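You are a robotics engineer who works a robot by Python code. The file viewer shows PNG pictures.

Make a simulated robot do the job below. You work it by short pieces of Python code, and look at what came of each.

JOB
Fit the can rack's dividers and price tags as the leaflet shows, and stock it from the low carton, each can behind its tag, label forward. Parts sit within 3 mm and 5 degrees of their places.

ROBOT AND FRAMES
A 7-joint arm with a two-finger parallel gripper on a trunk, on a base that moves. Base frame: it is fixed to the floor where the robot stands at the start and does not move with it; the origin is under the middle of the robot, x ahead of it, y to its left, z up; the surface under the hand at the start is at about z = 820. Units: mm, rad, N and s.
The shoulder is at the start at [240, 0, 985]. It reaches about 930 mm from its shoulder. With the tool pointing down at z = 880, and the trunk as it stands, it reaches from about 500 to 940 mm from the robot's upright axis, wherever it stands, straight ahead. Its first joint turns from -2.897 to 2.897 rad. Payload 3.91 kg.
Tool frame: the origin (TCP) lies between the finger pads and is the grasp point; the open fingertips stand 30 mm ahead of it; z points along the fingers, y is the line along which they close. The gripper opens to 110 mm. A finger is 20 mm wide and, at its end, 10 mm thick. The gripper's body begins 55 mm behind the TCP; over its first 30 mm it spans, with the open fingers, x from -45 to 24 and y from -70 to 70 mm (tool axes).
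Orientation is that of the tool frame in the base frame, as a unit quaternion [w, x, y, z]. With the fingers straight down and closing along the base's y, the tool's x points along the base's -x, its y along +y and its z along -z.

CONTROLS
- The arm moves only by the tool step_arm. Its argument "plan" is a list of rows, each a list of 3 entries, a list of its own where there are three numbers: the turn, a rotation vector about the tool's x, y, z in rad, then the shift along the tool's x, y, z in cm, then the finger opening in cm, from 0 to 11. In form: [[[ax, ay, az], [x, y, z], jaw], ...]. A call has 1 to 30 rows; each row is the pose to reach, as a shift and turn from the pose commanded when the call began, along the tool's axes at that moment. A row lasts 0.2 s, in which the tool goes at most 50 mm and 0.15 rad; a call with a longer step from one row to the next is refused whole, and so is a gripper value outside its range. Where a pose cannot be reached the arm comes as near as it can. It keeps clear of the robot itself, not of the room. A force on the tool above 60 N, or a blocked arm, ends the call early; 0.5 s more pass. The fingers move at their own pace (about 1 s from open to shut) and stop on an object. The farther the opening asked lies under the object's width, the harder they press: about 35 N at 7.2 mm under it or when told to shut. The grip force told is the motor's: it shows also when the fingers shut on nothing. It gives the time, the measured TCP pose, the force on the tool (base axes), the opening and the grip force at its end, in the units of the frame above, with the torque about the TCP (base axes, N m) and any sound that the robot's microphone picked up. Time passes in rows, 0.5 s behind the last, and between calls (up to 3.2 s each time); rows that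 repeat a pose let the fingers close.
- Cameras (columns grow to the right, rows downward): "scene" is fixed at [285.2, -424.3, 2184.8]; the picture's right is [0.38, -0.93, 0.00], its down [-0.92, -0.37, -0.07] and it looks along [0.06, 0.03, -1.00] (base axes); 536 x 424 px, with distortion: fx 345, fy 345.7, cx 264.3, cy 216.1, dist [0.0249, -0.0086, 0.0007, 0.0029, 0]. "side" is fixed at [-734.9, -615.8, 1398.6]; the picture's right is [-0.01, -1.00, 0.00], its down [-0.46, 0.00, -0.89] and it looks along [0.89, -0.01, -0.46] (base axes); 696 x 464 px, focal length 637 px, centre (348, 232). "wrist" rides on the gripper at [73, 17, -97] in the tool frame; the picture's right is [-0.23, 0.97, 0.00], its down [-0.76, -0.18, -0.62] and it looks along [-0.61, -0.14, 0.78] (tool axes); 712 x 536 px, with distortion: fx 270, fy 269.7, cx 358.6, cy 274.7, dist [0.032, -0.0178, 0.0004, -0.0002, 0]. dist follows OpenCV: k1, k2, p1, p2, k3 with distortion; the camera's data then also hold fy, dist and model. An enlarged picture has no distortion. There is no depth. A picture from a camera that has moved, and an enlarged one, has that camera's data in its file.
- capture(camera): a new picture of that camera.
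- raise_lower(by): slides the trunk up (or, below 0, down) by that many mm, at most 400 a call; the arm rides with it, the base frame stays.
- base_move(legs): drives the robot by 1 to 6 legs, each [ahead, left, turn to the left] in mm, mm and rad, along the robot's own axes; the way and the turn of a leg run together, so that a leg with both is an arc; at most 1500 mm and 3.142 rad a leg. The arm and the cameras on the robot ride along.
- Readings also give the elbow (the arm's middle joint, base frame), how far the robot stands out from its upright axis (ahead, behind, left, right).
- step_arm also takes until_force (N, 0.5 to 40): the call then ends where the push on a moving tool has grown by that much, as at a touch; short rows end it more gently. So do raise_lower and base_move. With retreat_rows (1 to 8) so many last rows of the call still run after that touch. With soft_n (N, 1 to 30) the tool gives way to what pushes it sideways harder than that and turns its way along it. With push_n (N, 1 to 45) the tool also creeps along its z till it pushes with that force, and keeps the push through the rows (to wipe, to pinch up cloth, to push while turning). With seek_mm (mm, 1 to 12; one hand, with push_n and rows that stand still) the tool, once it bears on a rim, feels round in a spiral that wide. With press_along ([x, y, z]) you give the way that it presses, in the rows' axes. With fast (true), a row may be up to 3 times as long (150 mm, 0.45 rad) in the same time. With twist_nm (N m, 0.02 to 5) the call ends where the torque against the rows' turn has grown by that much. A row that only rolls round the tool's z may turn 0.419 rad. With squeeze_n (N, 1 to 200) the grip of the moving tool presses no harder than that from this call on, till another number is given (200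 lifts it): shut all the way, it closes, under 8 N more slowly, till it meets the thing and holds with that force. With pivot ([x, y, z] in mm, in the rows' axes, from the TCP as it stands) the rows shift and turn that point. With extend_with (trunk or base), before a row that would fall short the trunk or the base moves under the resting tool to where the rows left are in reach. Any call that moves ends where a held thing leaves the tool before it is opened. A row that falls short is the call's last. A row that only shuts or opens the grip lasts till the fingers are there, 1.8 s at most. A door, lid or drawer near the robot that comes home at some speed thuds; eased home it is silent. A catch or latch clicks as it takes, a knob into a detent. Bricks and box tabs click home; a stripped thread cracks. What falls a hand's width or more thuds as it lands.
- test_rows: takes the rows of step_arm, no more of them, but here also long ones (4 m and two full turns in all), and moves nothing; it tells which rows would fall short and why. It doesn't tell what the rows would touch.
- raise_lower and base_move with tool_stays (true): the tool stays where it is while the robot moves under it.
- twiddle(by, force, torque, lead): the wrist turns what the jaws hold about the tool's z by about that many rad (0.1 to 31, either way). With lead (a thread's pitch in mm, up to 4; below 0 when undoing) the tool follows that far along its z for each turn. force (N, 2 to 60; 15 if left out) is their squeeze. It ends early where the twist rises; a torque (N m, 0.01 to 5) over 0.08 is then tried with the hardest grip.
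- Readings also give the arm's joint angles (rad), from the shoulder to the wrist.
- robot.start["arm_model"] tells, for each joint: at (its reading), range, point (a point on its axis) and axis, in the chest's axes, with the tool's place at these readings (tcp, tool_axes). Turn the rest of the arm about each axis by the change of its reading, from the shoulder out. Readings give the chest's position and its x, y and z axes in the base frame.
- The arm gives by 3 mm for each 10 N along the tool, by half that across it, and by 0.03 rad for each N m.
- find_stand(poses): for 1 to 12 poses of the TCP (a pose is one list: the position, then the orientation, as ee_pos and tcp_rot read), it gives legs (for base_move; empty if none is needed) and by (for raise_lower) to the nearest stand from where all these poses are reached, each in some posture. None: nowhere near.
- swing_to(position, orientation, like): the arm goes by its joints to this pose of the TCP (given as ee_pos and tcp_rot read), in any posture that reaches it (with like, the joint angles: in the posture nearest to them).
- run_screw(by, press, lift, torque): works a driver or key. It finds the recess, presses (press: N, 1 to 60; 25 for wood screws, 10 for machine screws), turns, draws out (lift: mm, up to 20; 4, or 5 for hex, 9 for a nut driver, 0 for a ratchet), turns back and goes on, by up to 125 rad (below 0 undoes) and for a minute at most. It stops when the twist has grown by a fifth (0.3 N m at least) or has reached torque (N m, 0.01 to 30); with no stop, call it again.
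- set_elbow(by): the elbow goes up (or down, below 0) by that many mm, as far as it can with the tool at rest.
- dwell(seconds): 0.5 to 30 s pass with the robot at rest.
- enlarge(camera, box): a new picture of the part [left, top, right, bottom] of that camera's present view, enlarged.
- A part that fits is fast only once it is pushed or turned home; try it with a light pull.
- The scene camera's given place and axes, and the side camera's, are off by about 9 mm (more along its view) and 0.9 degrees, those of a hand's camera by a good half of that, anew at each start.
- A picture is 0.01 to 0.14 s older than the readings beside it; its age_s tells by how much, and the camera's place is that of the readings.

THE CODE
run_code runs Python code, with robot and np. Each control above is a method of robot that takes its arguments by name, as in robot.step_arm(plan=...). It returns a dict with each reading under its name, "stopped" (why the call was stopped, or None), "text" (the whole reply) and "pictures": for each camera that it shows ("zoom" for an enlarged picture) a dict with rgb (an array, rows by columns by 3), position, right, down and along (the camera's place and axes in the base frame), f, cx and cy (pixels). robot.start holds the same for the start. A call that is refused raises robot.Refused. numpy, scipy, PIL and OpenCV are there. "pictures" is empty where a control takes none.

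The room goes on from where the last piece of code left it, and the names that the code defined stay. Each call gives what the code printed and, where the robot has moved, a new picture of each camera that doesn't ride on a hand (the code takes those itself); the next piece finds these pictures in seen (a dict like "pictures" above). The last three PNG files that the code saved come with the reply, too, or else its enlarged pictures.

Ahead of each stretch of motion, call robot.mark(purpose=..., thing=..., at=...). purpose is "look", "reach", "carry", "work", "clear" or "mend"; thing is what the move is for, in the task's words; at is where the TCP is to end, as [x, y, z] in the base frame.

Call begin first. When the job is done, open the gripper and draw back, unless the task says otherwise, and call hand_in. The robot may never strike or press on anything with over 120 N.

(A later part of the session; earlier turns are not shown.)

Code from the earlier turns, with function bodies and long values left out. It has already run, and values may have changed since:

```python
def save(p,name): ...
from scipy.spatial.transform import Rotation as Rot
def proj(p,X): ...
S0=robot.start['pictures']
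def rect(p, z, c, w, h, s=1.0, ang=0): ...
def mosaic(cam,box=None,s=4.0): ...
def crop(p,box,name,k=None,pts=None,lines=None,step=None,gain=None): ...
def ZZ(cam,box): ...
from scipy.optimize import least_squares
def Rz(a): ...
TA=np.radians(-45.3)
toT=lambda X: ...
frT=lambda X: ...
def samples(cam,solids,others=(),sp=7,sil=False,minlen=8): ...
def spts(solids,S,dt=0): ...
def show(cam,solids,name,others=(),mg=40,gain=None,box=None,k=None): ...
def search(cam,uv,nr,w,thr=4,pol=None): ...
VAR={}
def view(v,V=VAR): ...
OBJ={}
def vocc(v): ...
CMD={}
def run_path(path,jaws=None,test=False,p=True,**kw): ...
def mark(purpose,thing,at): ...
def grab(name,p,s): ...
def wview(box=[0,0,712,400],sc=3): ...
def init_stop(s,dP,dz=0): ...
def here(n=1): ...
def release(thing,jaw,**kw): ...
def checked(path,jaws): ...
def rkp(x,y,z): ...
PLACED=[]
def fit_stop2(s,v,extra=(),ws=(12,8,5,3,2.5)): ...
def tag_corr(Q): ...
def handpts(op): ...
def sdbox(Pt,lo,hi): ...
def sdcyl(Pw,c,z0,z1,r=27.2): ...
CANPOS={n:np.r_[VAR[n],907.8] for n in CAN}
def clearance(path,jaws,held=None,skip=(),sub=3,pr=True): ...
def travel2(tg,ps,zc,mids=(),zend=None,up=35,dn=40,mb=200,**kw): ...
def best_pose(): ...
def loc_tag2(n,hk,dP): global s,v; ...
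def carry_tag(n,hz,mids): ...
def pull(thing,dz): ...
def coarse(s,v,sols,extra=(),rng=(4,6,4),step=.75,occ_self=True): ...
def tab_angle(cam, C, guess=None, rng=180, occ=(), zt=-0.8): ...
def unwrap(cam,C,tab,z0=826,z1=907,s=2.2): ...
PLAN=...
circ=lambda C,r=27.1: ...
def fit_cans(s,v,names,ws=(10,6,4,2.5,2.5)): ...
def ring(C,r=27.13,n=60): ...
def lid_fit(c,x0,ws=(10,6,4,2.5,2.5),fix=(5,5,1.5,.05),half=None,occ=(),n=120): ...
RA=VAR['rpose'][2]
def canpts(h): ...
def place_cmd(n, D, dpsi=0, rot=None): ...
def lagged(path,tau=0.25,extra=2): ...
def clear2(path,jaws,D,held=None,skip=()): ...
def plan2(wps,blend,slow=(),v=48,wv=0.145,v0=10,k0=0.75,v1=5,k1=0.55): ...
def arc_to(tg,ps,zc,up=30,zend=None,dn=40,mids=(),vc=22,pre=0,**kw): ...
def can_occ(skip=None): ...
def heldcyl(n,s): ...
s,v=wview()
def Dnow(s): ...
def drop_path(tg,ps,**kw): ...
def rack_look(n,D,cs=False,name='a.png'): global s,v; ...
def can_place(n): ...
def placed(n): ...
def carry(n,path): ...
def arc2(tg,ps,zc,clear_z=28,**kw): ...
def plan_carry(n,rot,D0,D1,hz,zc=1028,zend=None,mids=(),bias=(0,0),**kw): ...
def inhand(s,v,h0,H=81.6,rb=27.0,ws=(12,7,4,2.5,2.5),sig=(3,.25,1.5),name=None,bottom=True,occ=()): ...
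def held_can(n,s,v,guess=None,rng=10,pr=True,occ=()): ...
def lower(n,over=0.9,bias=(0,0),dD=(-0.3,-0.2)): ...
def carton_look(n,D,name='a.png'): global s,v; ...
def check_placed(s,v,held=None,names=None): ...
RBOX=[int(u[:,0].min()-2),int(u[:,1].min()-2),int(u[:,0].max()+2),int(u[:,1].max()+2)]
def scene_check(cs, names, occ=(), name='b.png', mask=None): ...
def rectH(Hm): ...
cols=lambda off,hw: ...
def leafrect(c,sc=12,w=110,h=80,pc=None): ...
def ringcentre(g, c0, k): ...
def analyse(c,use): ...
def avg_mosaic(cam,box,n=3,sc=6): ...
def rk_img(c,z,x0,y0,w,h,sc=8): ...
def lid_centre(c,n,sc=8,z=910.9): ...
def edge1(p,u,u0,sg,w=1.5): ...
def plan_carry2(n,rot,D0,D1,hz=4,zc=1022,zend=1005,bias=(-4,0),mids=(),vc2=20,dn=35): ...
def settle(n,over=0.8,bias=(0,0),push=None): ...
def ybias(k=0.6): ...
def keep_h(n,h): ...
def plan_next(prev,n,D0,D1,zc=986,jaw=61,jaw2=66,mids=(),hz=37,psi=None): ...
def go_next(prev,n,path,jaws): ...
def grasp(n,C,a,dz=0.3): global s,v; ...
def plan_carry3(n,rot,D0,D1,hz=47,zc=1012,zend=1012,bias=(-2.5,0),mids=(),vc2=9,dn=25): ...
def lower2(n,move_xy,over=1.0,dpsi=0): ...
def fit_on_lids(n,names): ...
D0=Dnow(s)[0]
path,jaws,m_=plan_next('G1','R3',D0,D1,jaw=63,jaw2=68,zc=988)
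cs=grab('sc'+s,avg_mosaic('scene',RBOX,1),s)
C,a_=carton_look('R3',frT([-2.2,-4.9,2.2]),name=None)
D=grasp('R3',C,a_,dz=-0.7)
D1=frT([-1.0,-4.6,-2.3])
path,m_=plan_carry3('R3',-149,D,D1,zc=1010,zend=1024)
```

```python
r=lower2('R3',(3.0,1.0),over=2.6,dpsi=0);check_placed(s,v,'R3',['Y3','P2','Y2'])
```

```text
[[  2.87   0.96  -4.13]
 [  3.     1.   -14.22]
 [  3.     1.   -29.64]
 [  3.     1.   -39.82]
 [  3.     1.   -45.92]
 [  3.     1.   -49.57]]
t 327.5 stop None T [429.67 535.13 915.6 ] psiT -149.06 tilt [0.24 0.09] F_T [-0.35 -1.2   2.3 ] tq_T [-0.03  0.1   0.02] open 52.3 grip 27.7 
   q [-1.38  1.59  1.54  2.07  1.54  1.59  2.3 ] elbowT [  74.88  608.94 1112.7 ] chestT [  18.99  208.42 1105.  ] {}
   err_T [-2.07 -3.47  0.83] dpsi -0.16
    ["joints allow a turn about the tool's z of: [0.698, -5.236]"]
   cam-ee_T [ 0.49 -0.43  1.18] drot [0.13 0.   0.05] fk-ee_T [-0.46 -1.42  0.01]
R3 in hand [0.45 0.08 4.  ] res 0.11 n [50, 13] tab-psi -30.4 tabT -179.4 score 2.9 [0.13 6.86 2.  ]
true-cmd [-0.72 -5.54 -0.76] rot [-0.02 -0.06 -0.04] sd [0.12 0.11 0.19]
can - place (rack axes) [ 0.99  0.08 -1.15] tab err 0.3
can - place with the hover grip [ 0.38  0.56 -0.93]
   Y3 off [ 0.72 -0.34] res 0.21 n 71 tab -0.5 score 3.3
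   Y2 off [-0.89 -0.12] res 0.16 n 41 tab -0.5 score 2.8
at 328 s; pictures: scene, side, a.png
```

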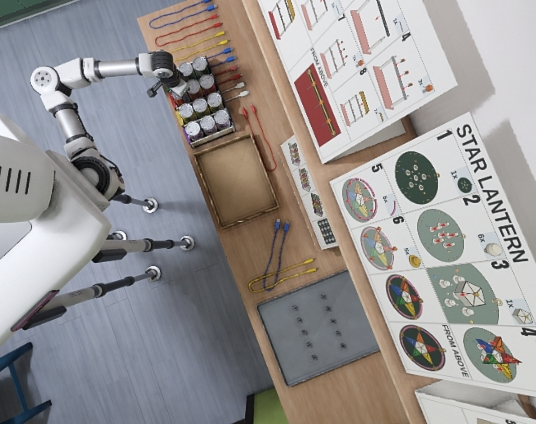

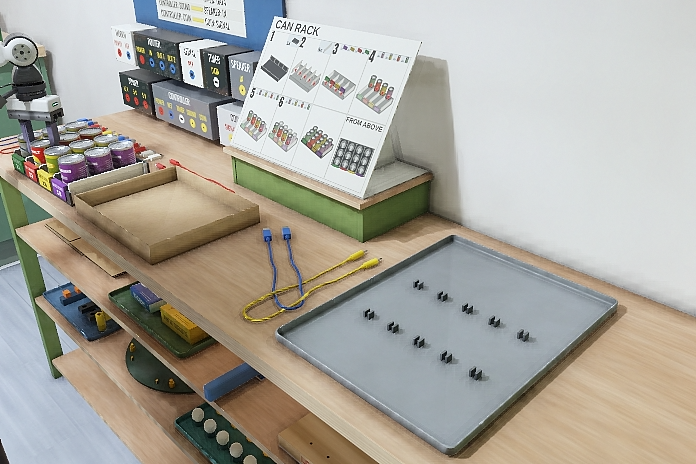

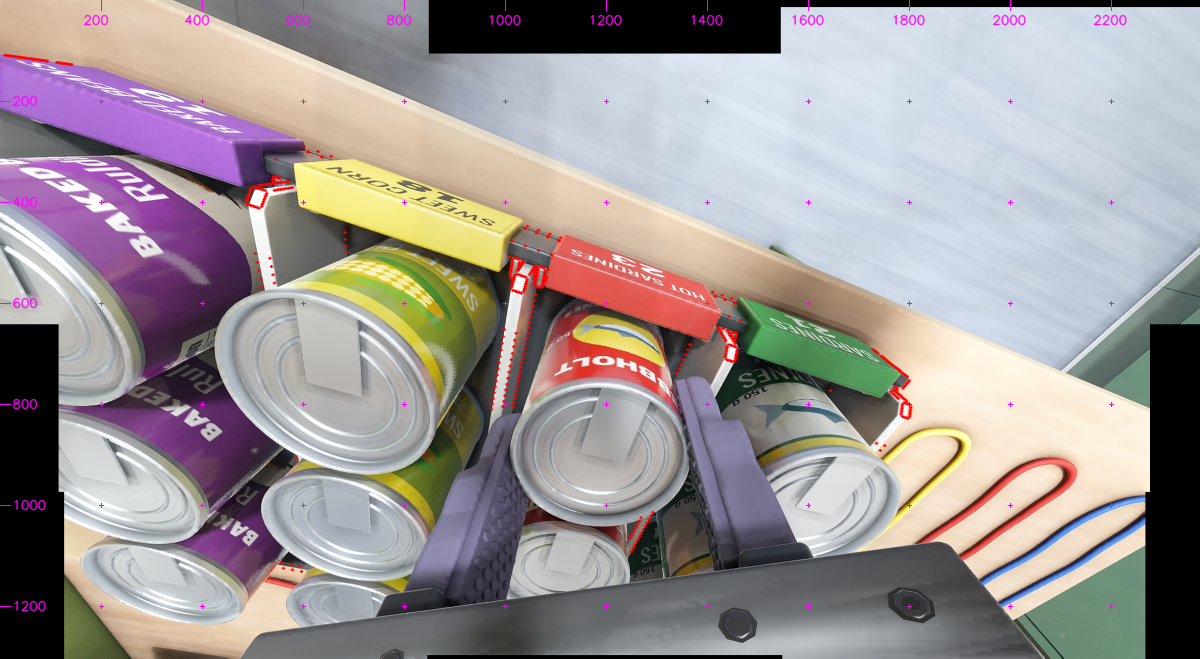

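```python
placed('R3');CANPOS['R3'][2]=910.9;D0=Dnow(s)[0]
tg=frT([335,545,1020]);p0=CMD['P']
path=plan2([(np.r_[p0[:2],1000],CMD['psi']),(tg,CMD['psi'])],[(35,50)],slow=[(1,26)]);jaws=np.where(np.arange(len(path))<3,62.5,85.)
print(toT(path[:,:3]))
m_=clear2(np.vstack([here(),path]),np.r_[62.5,jaws],D0,held=np.zeros((0,3)));checked(np.vstack([here(),path]),np.r_[62.5,jaws]);assert m_>2.6
release('red can',62.5)
mark('clear','can rack',tg+D0);r=run_path(path,jaws)
s,v=wview([0,0,712,400],4);init_stop(s,D0)
cs=grab('sc'+s,avg_mosaic('scene',RBOX,3),s)
res=scene_check(cs,[p[0] for p in PLAN],name='b.png')
save(ZZ('side',[0,105,150,205]),'c.png');crop(view(v),[0,0,4000,4000],'a.png');
```

```text
[[ 431.74  538.6   928.77]
 [ 431.74  538.6   957.47]
 [ 425.17  539.03  987.29]
 [ 398.82  540.78 1005.67]
 [ 369.22  542.74 1012.92]
 [ 351.58  543.9  1016.57]
 [ 341.16  544.59 1018.73]
 [ 335.    545.   1020.  ]]
clear {'R3': (3.9, 2.3), 'G1': (4.6, 0.0), 'Y3': (6.1, 1.0), 'divs': (11.5, 0.0), 'R2': (11.6, 0.0)} 
 lag  {'R3': (3.8, 3.3), 'G1': (4.6, 0.0), 'Y3': (6.1, 1.0), 'divs': (11.5, 0.0), 'R2': (11.6, 0.0)}
    ['mean force: [0.26, -0.17, -0.06]', "joints allow a turn about the tool's z of: [0.698, -5.236]"]
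t 330.8 stop None T [ 334.52  542.62 1018.8 ] psiT -149.06 tilt [ 0.21 -0.14] F_T [-0.21  0.49 -0.6 ] tq_T [0.03 0.01 0.01] open 85.5 grip 0.1 
   q [-1.66  1.73  1.31  2.21  1.28  1.68  2.41] elbowT [ -22.19  578.38 1174.5 ] chestT [  20.18  210.47 1106.1 ] {}
   err_T [-0.48 -2.38 -1.2 ] dpsi -0.16
    ["joints allow a turn about the tool's z of: [0.524, -1.571]"]
   cam-ee_T [-0.27 -1.14  0.76] drot [ 0.12 -0.07 -0.03] fk-ee_T [-0.52 -0.04 -0.91]
rack shift in this view [ 0.29 -0.81  0.39] n 713 res 0.25
   G3 off far [-1.82 -1.17] all [-1.61 -1.11] res 0.32 0.38 tab 0.5 score 2.6
   R1 off far [-1.52  0.7 ] all [-1.57  0.66] res 0.06 0.08 tab -0.1 score 2.6
   Y1 off far [-0.98 -1.93] all [-1.01 -1.86] res 0.06 0.11 tab 0.4 score 2.4
   P3 off far [-1.18  0.9 ] all [-1.15  0.82] res 0.07 0.12 tab -0.3 score 2.4
   Y2 off far [-0.38 -0.55] all [-0.42 -0.49] res 0.03 0.06 tab -0.0 score 2.5
   R2 off far [0.22 1.96] all [0.19 1.95] res 0.03 0.07 tab -0.3 score 2.6
   G2 off far [-0.55 -0.61] all [-0.6  -0.53] res 0.29 0.53 tab 0.6 score 2.6
   P1 off far [ 0.54 -0.06] all [ 0.51 -0.08] res 0.06 0.09 tab -0.5 score 2.3
   P2 off far [-0.86 -0.  ] all [-0.86 -0.07] res 0.06 0.08 tab 0.4 score 2.1
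   Y3 off far [ 0.78 -0.45] all [ 0.71 -0.4 ] res 0.04 0.11 tab -0.5 score 2.4
   G1 off far [ 0.11 -1.23] all [-0.11 -1.23] res 0.29 0.36 tab 0.3 score 2.7
   R3 off far [0.65 0.74] all [0.61 0.75] res 0.04 0.09 tab 0.2 score 2.7
at 331 s; pictures: scene, side, b.png, c.png, a.png
```

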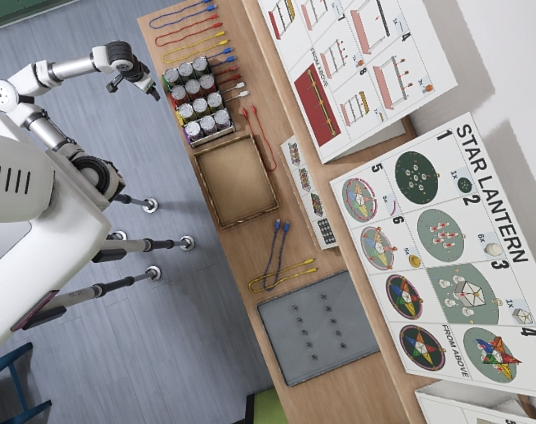

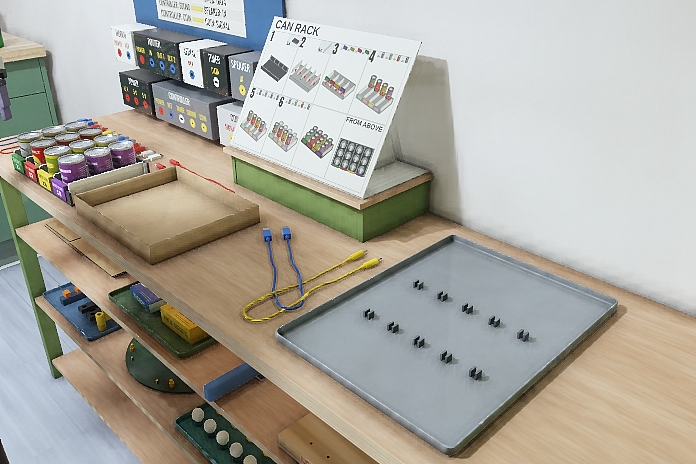

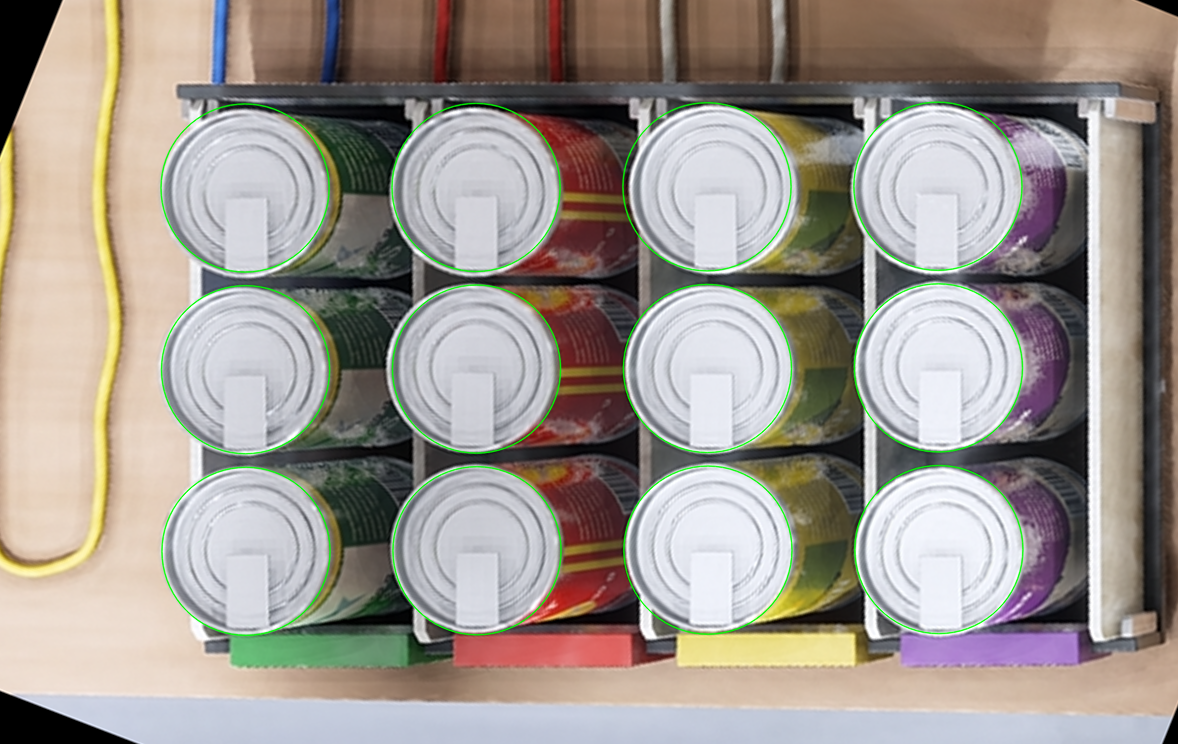

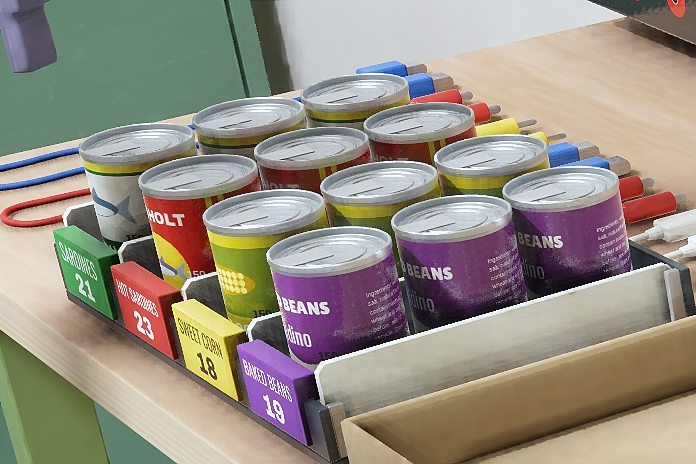

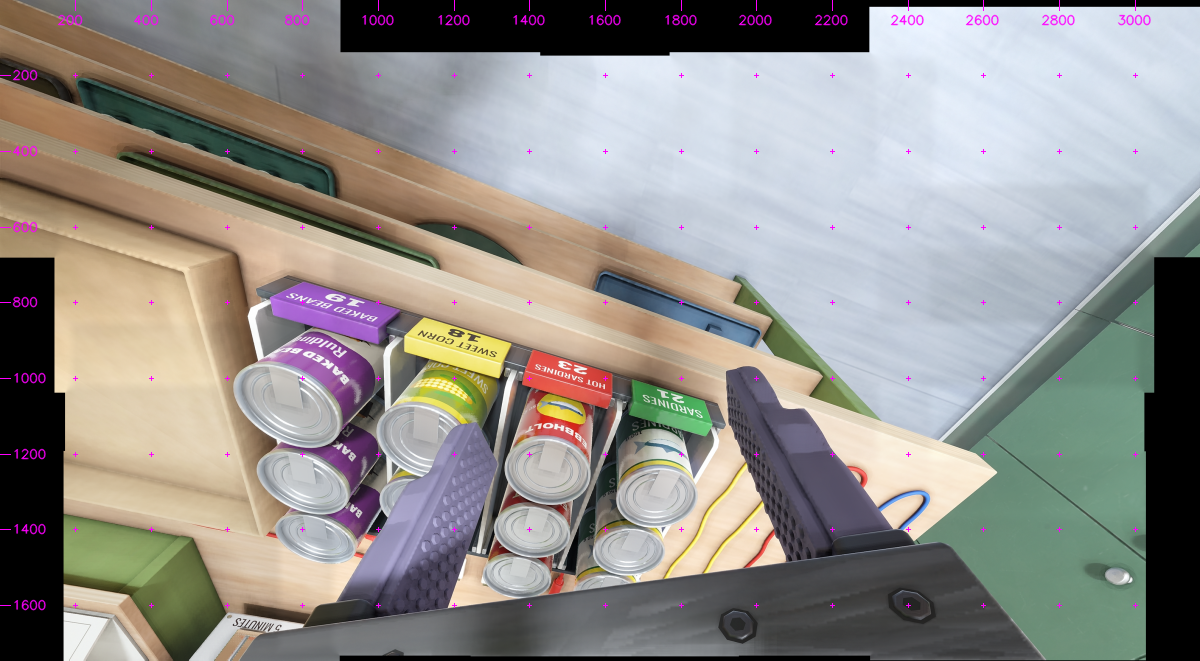

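```python
coarse(s,v,OBJ['rack']['f'](VAR)+OBJ['divs']['f'](VAR),PLACED+can_occ(),rng=(3,3,3),step=1)
fit_stop2(s,v,[],ws=(5,3,2.5));c=view(v)
sd_=grab('sd'+s,mosaic('side',[0,120,110,210],6),s)
cams=[(c,vocc(v)),(cs,[]),]
def part_off(sol,others):
    V0=sol[1];cen=V0.mean(0);mv=lambda X,d:Rot.from_rotvec(Rz(RA)@d[3:]/50).apply(X-cen)+cen+Rz(RA)@d[:3]
    d=np.zeros(6);Ss=[]
    for cam,oc in cams:
        S=samples(cam,[sol],others+oc,sp=4,minlen=3)
        if len(S): Ss.append((cam,spts([sol],S),spts([sol],S,.01)))
    for w in(6,4,2.5,2):
        dat=[]
        for cam,X,X2 in Ss:
            uv=proj(cam,mv(X,d));tg=proj(cam,mv(X2,d))-uv;tg/=np.linalg.norm(tg,axis=1,keepdims=True);nr=np.c_[-tg[:,1],tg[:,0]]
            q,o,wt=search(cam,uv,nr,w if cam is c else w/2+.5,4);dat.append((cam,X[o],q[o],nr[o],wt[o]))
        so=least_squares(lambda d:np.concatenate([np.sum((proj(cam,mv(X,d))-q)*nr,1)*wt for cam,X,q,nr,wt in dat]+[d/1.5]),d,loss='cauchy',f_scale=.8);d=so.x
    return d[:3],np.degrees(d[3:]/50),[len(x[1]) for x in dat]
RK_=OBJ['rack']['f'](VAR);DV_=OBJ['divs']['f'](VAR)
for i,t in enumerate(PLACED): print('tag at y %.1f'%(((t[1].mean(0)-rkp(0,0,0))@Rz(RA))[1]),*part_off(t,RK_+DV_+can_occ()+[p for p in PLACED if p is not t]))
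for i,t in enumerate(DV_): print('divider at y %.1f'%(((t[1].mean(0)-rkp(0,0,0))@Rz(RA))[1]),*part_off(t,RK_+PLACED+can_occ()+[p for p in DV_ if p is not t]))
c['occ']=vocc(v)+can_occ();show(c,RK_+DV_+PLACED,'a.png',box=[620,700,1980,1400])
a0=S0['scene']['rgb'];a1=robot.capture(camera='scene')['pictures']['scene']['rgb'];b0=S0['side']['rgb'];b1=robot.capture(camera='side')['pictures']['side']['rgb']
save(np.hstack([a0,a1]),'b.png');save(np.hstack([b0,b1]),'c.png')
```

```text
coarse [ 2.62  1.    1.   -3.    2.62  1.    1.   -2.  ] n 513
true-cmd [ 0.47 -4.22 -3.29] rot [ 0.04 -0.02 -0.07] sd [0.32 0.29 0.26]
tag at y -111.7 [-0.38  0.07 -0.97] [0.25 0.01 0.36] [257, 59]
tag at y -37.2 [-0.36 -0.1  -1.04] [ 0.22 -0.23  0.06] [239, 68]
tag at y 37.2 [-0.77 -0.37  0.31] [-0.07  1.13 -0.06] [213, 68]
tag at y 111.7 [-0.71 -0.56 -0.35] [-0.02  0.01 -0.13] [215, 70]
divider at y -149.0 [ 0.33 -0.47 -1.06] [ 0.11 -0.1   0.11] [46, 190]
divider at y -74.5 [ 1.37 -0.57 -1.03] [-0.18 -0.07  0.1 ] [73, 55]
divider at y -0.0 [ 0.97 -0.31 -0.59] [ 0.02 -0.08  0.12] [131, 50]
divider at y 74.5 [-0.33  0.2  -0.2 ] [0.03 0.   0.08] [161, 35]
divider at y 149.0 [ 0.08 -0.85  0.85] [0.47 0.04 0.17] [60, 33]
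at 331 s; pictures: a.png, b.png, c.png
```

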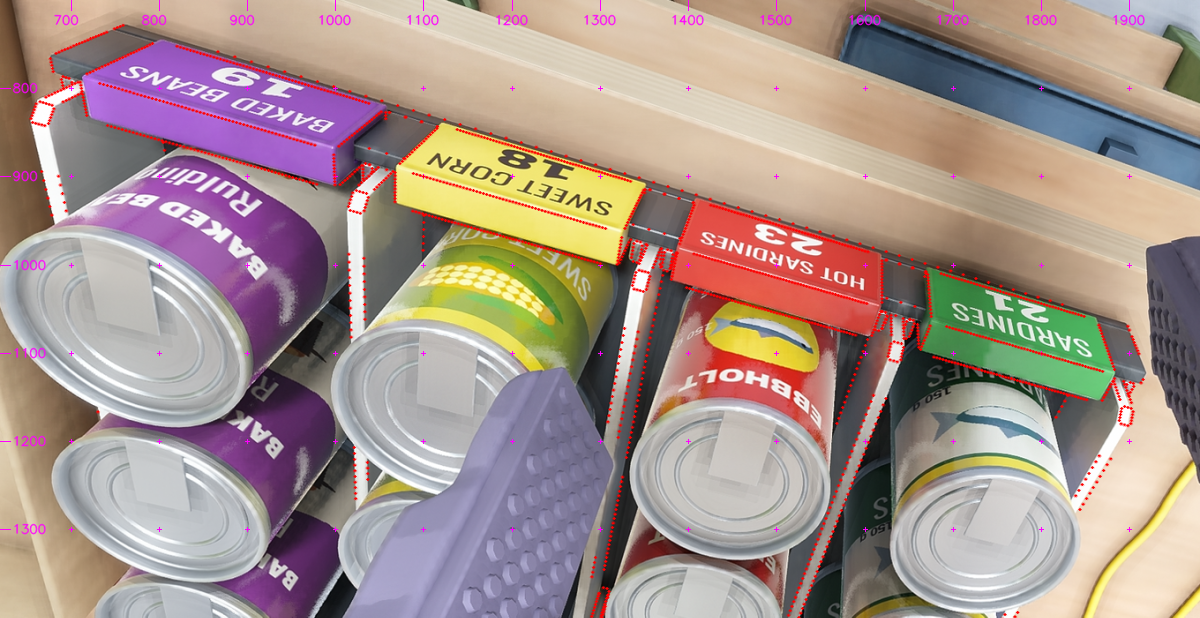

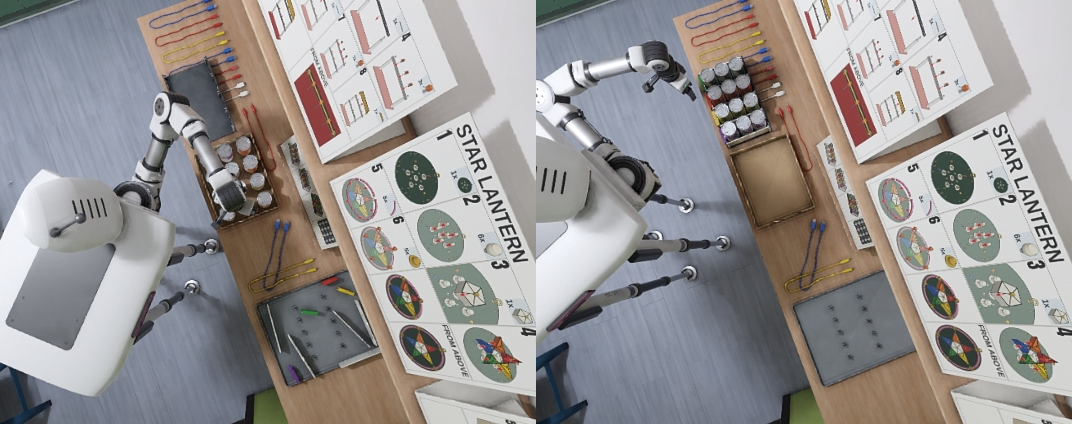

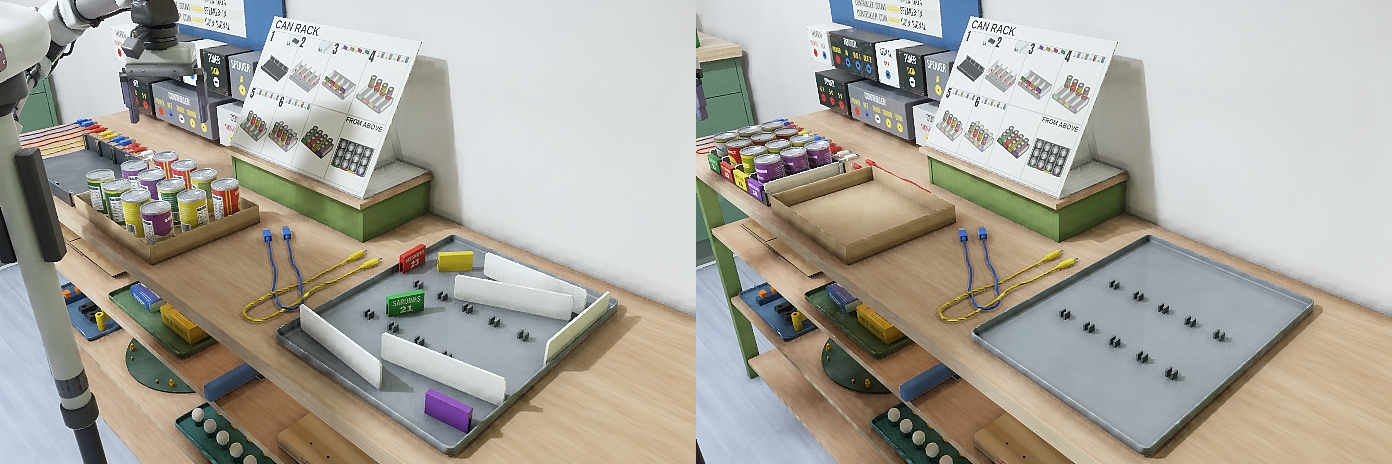

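Request:
hand_in()

```text
Handed in.
```

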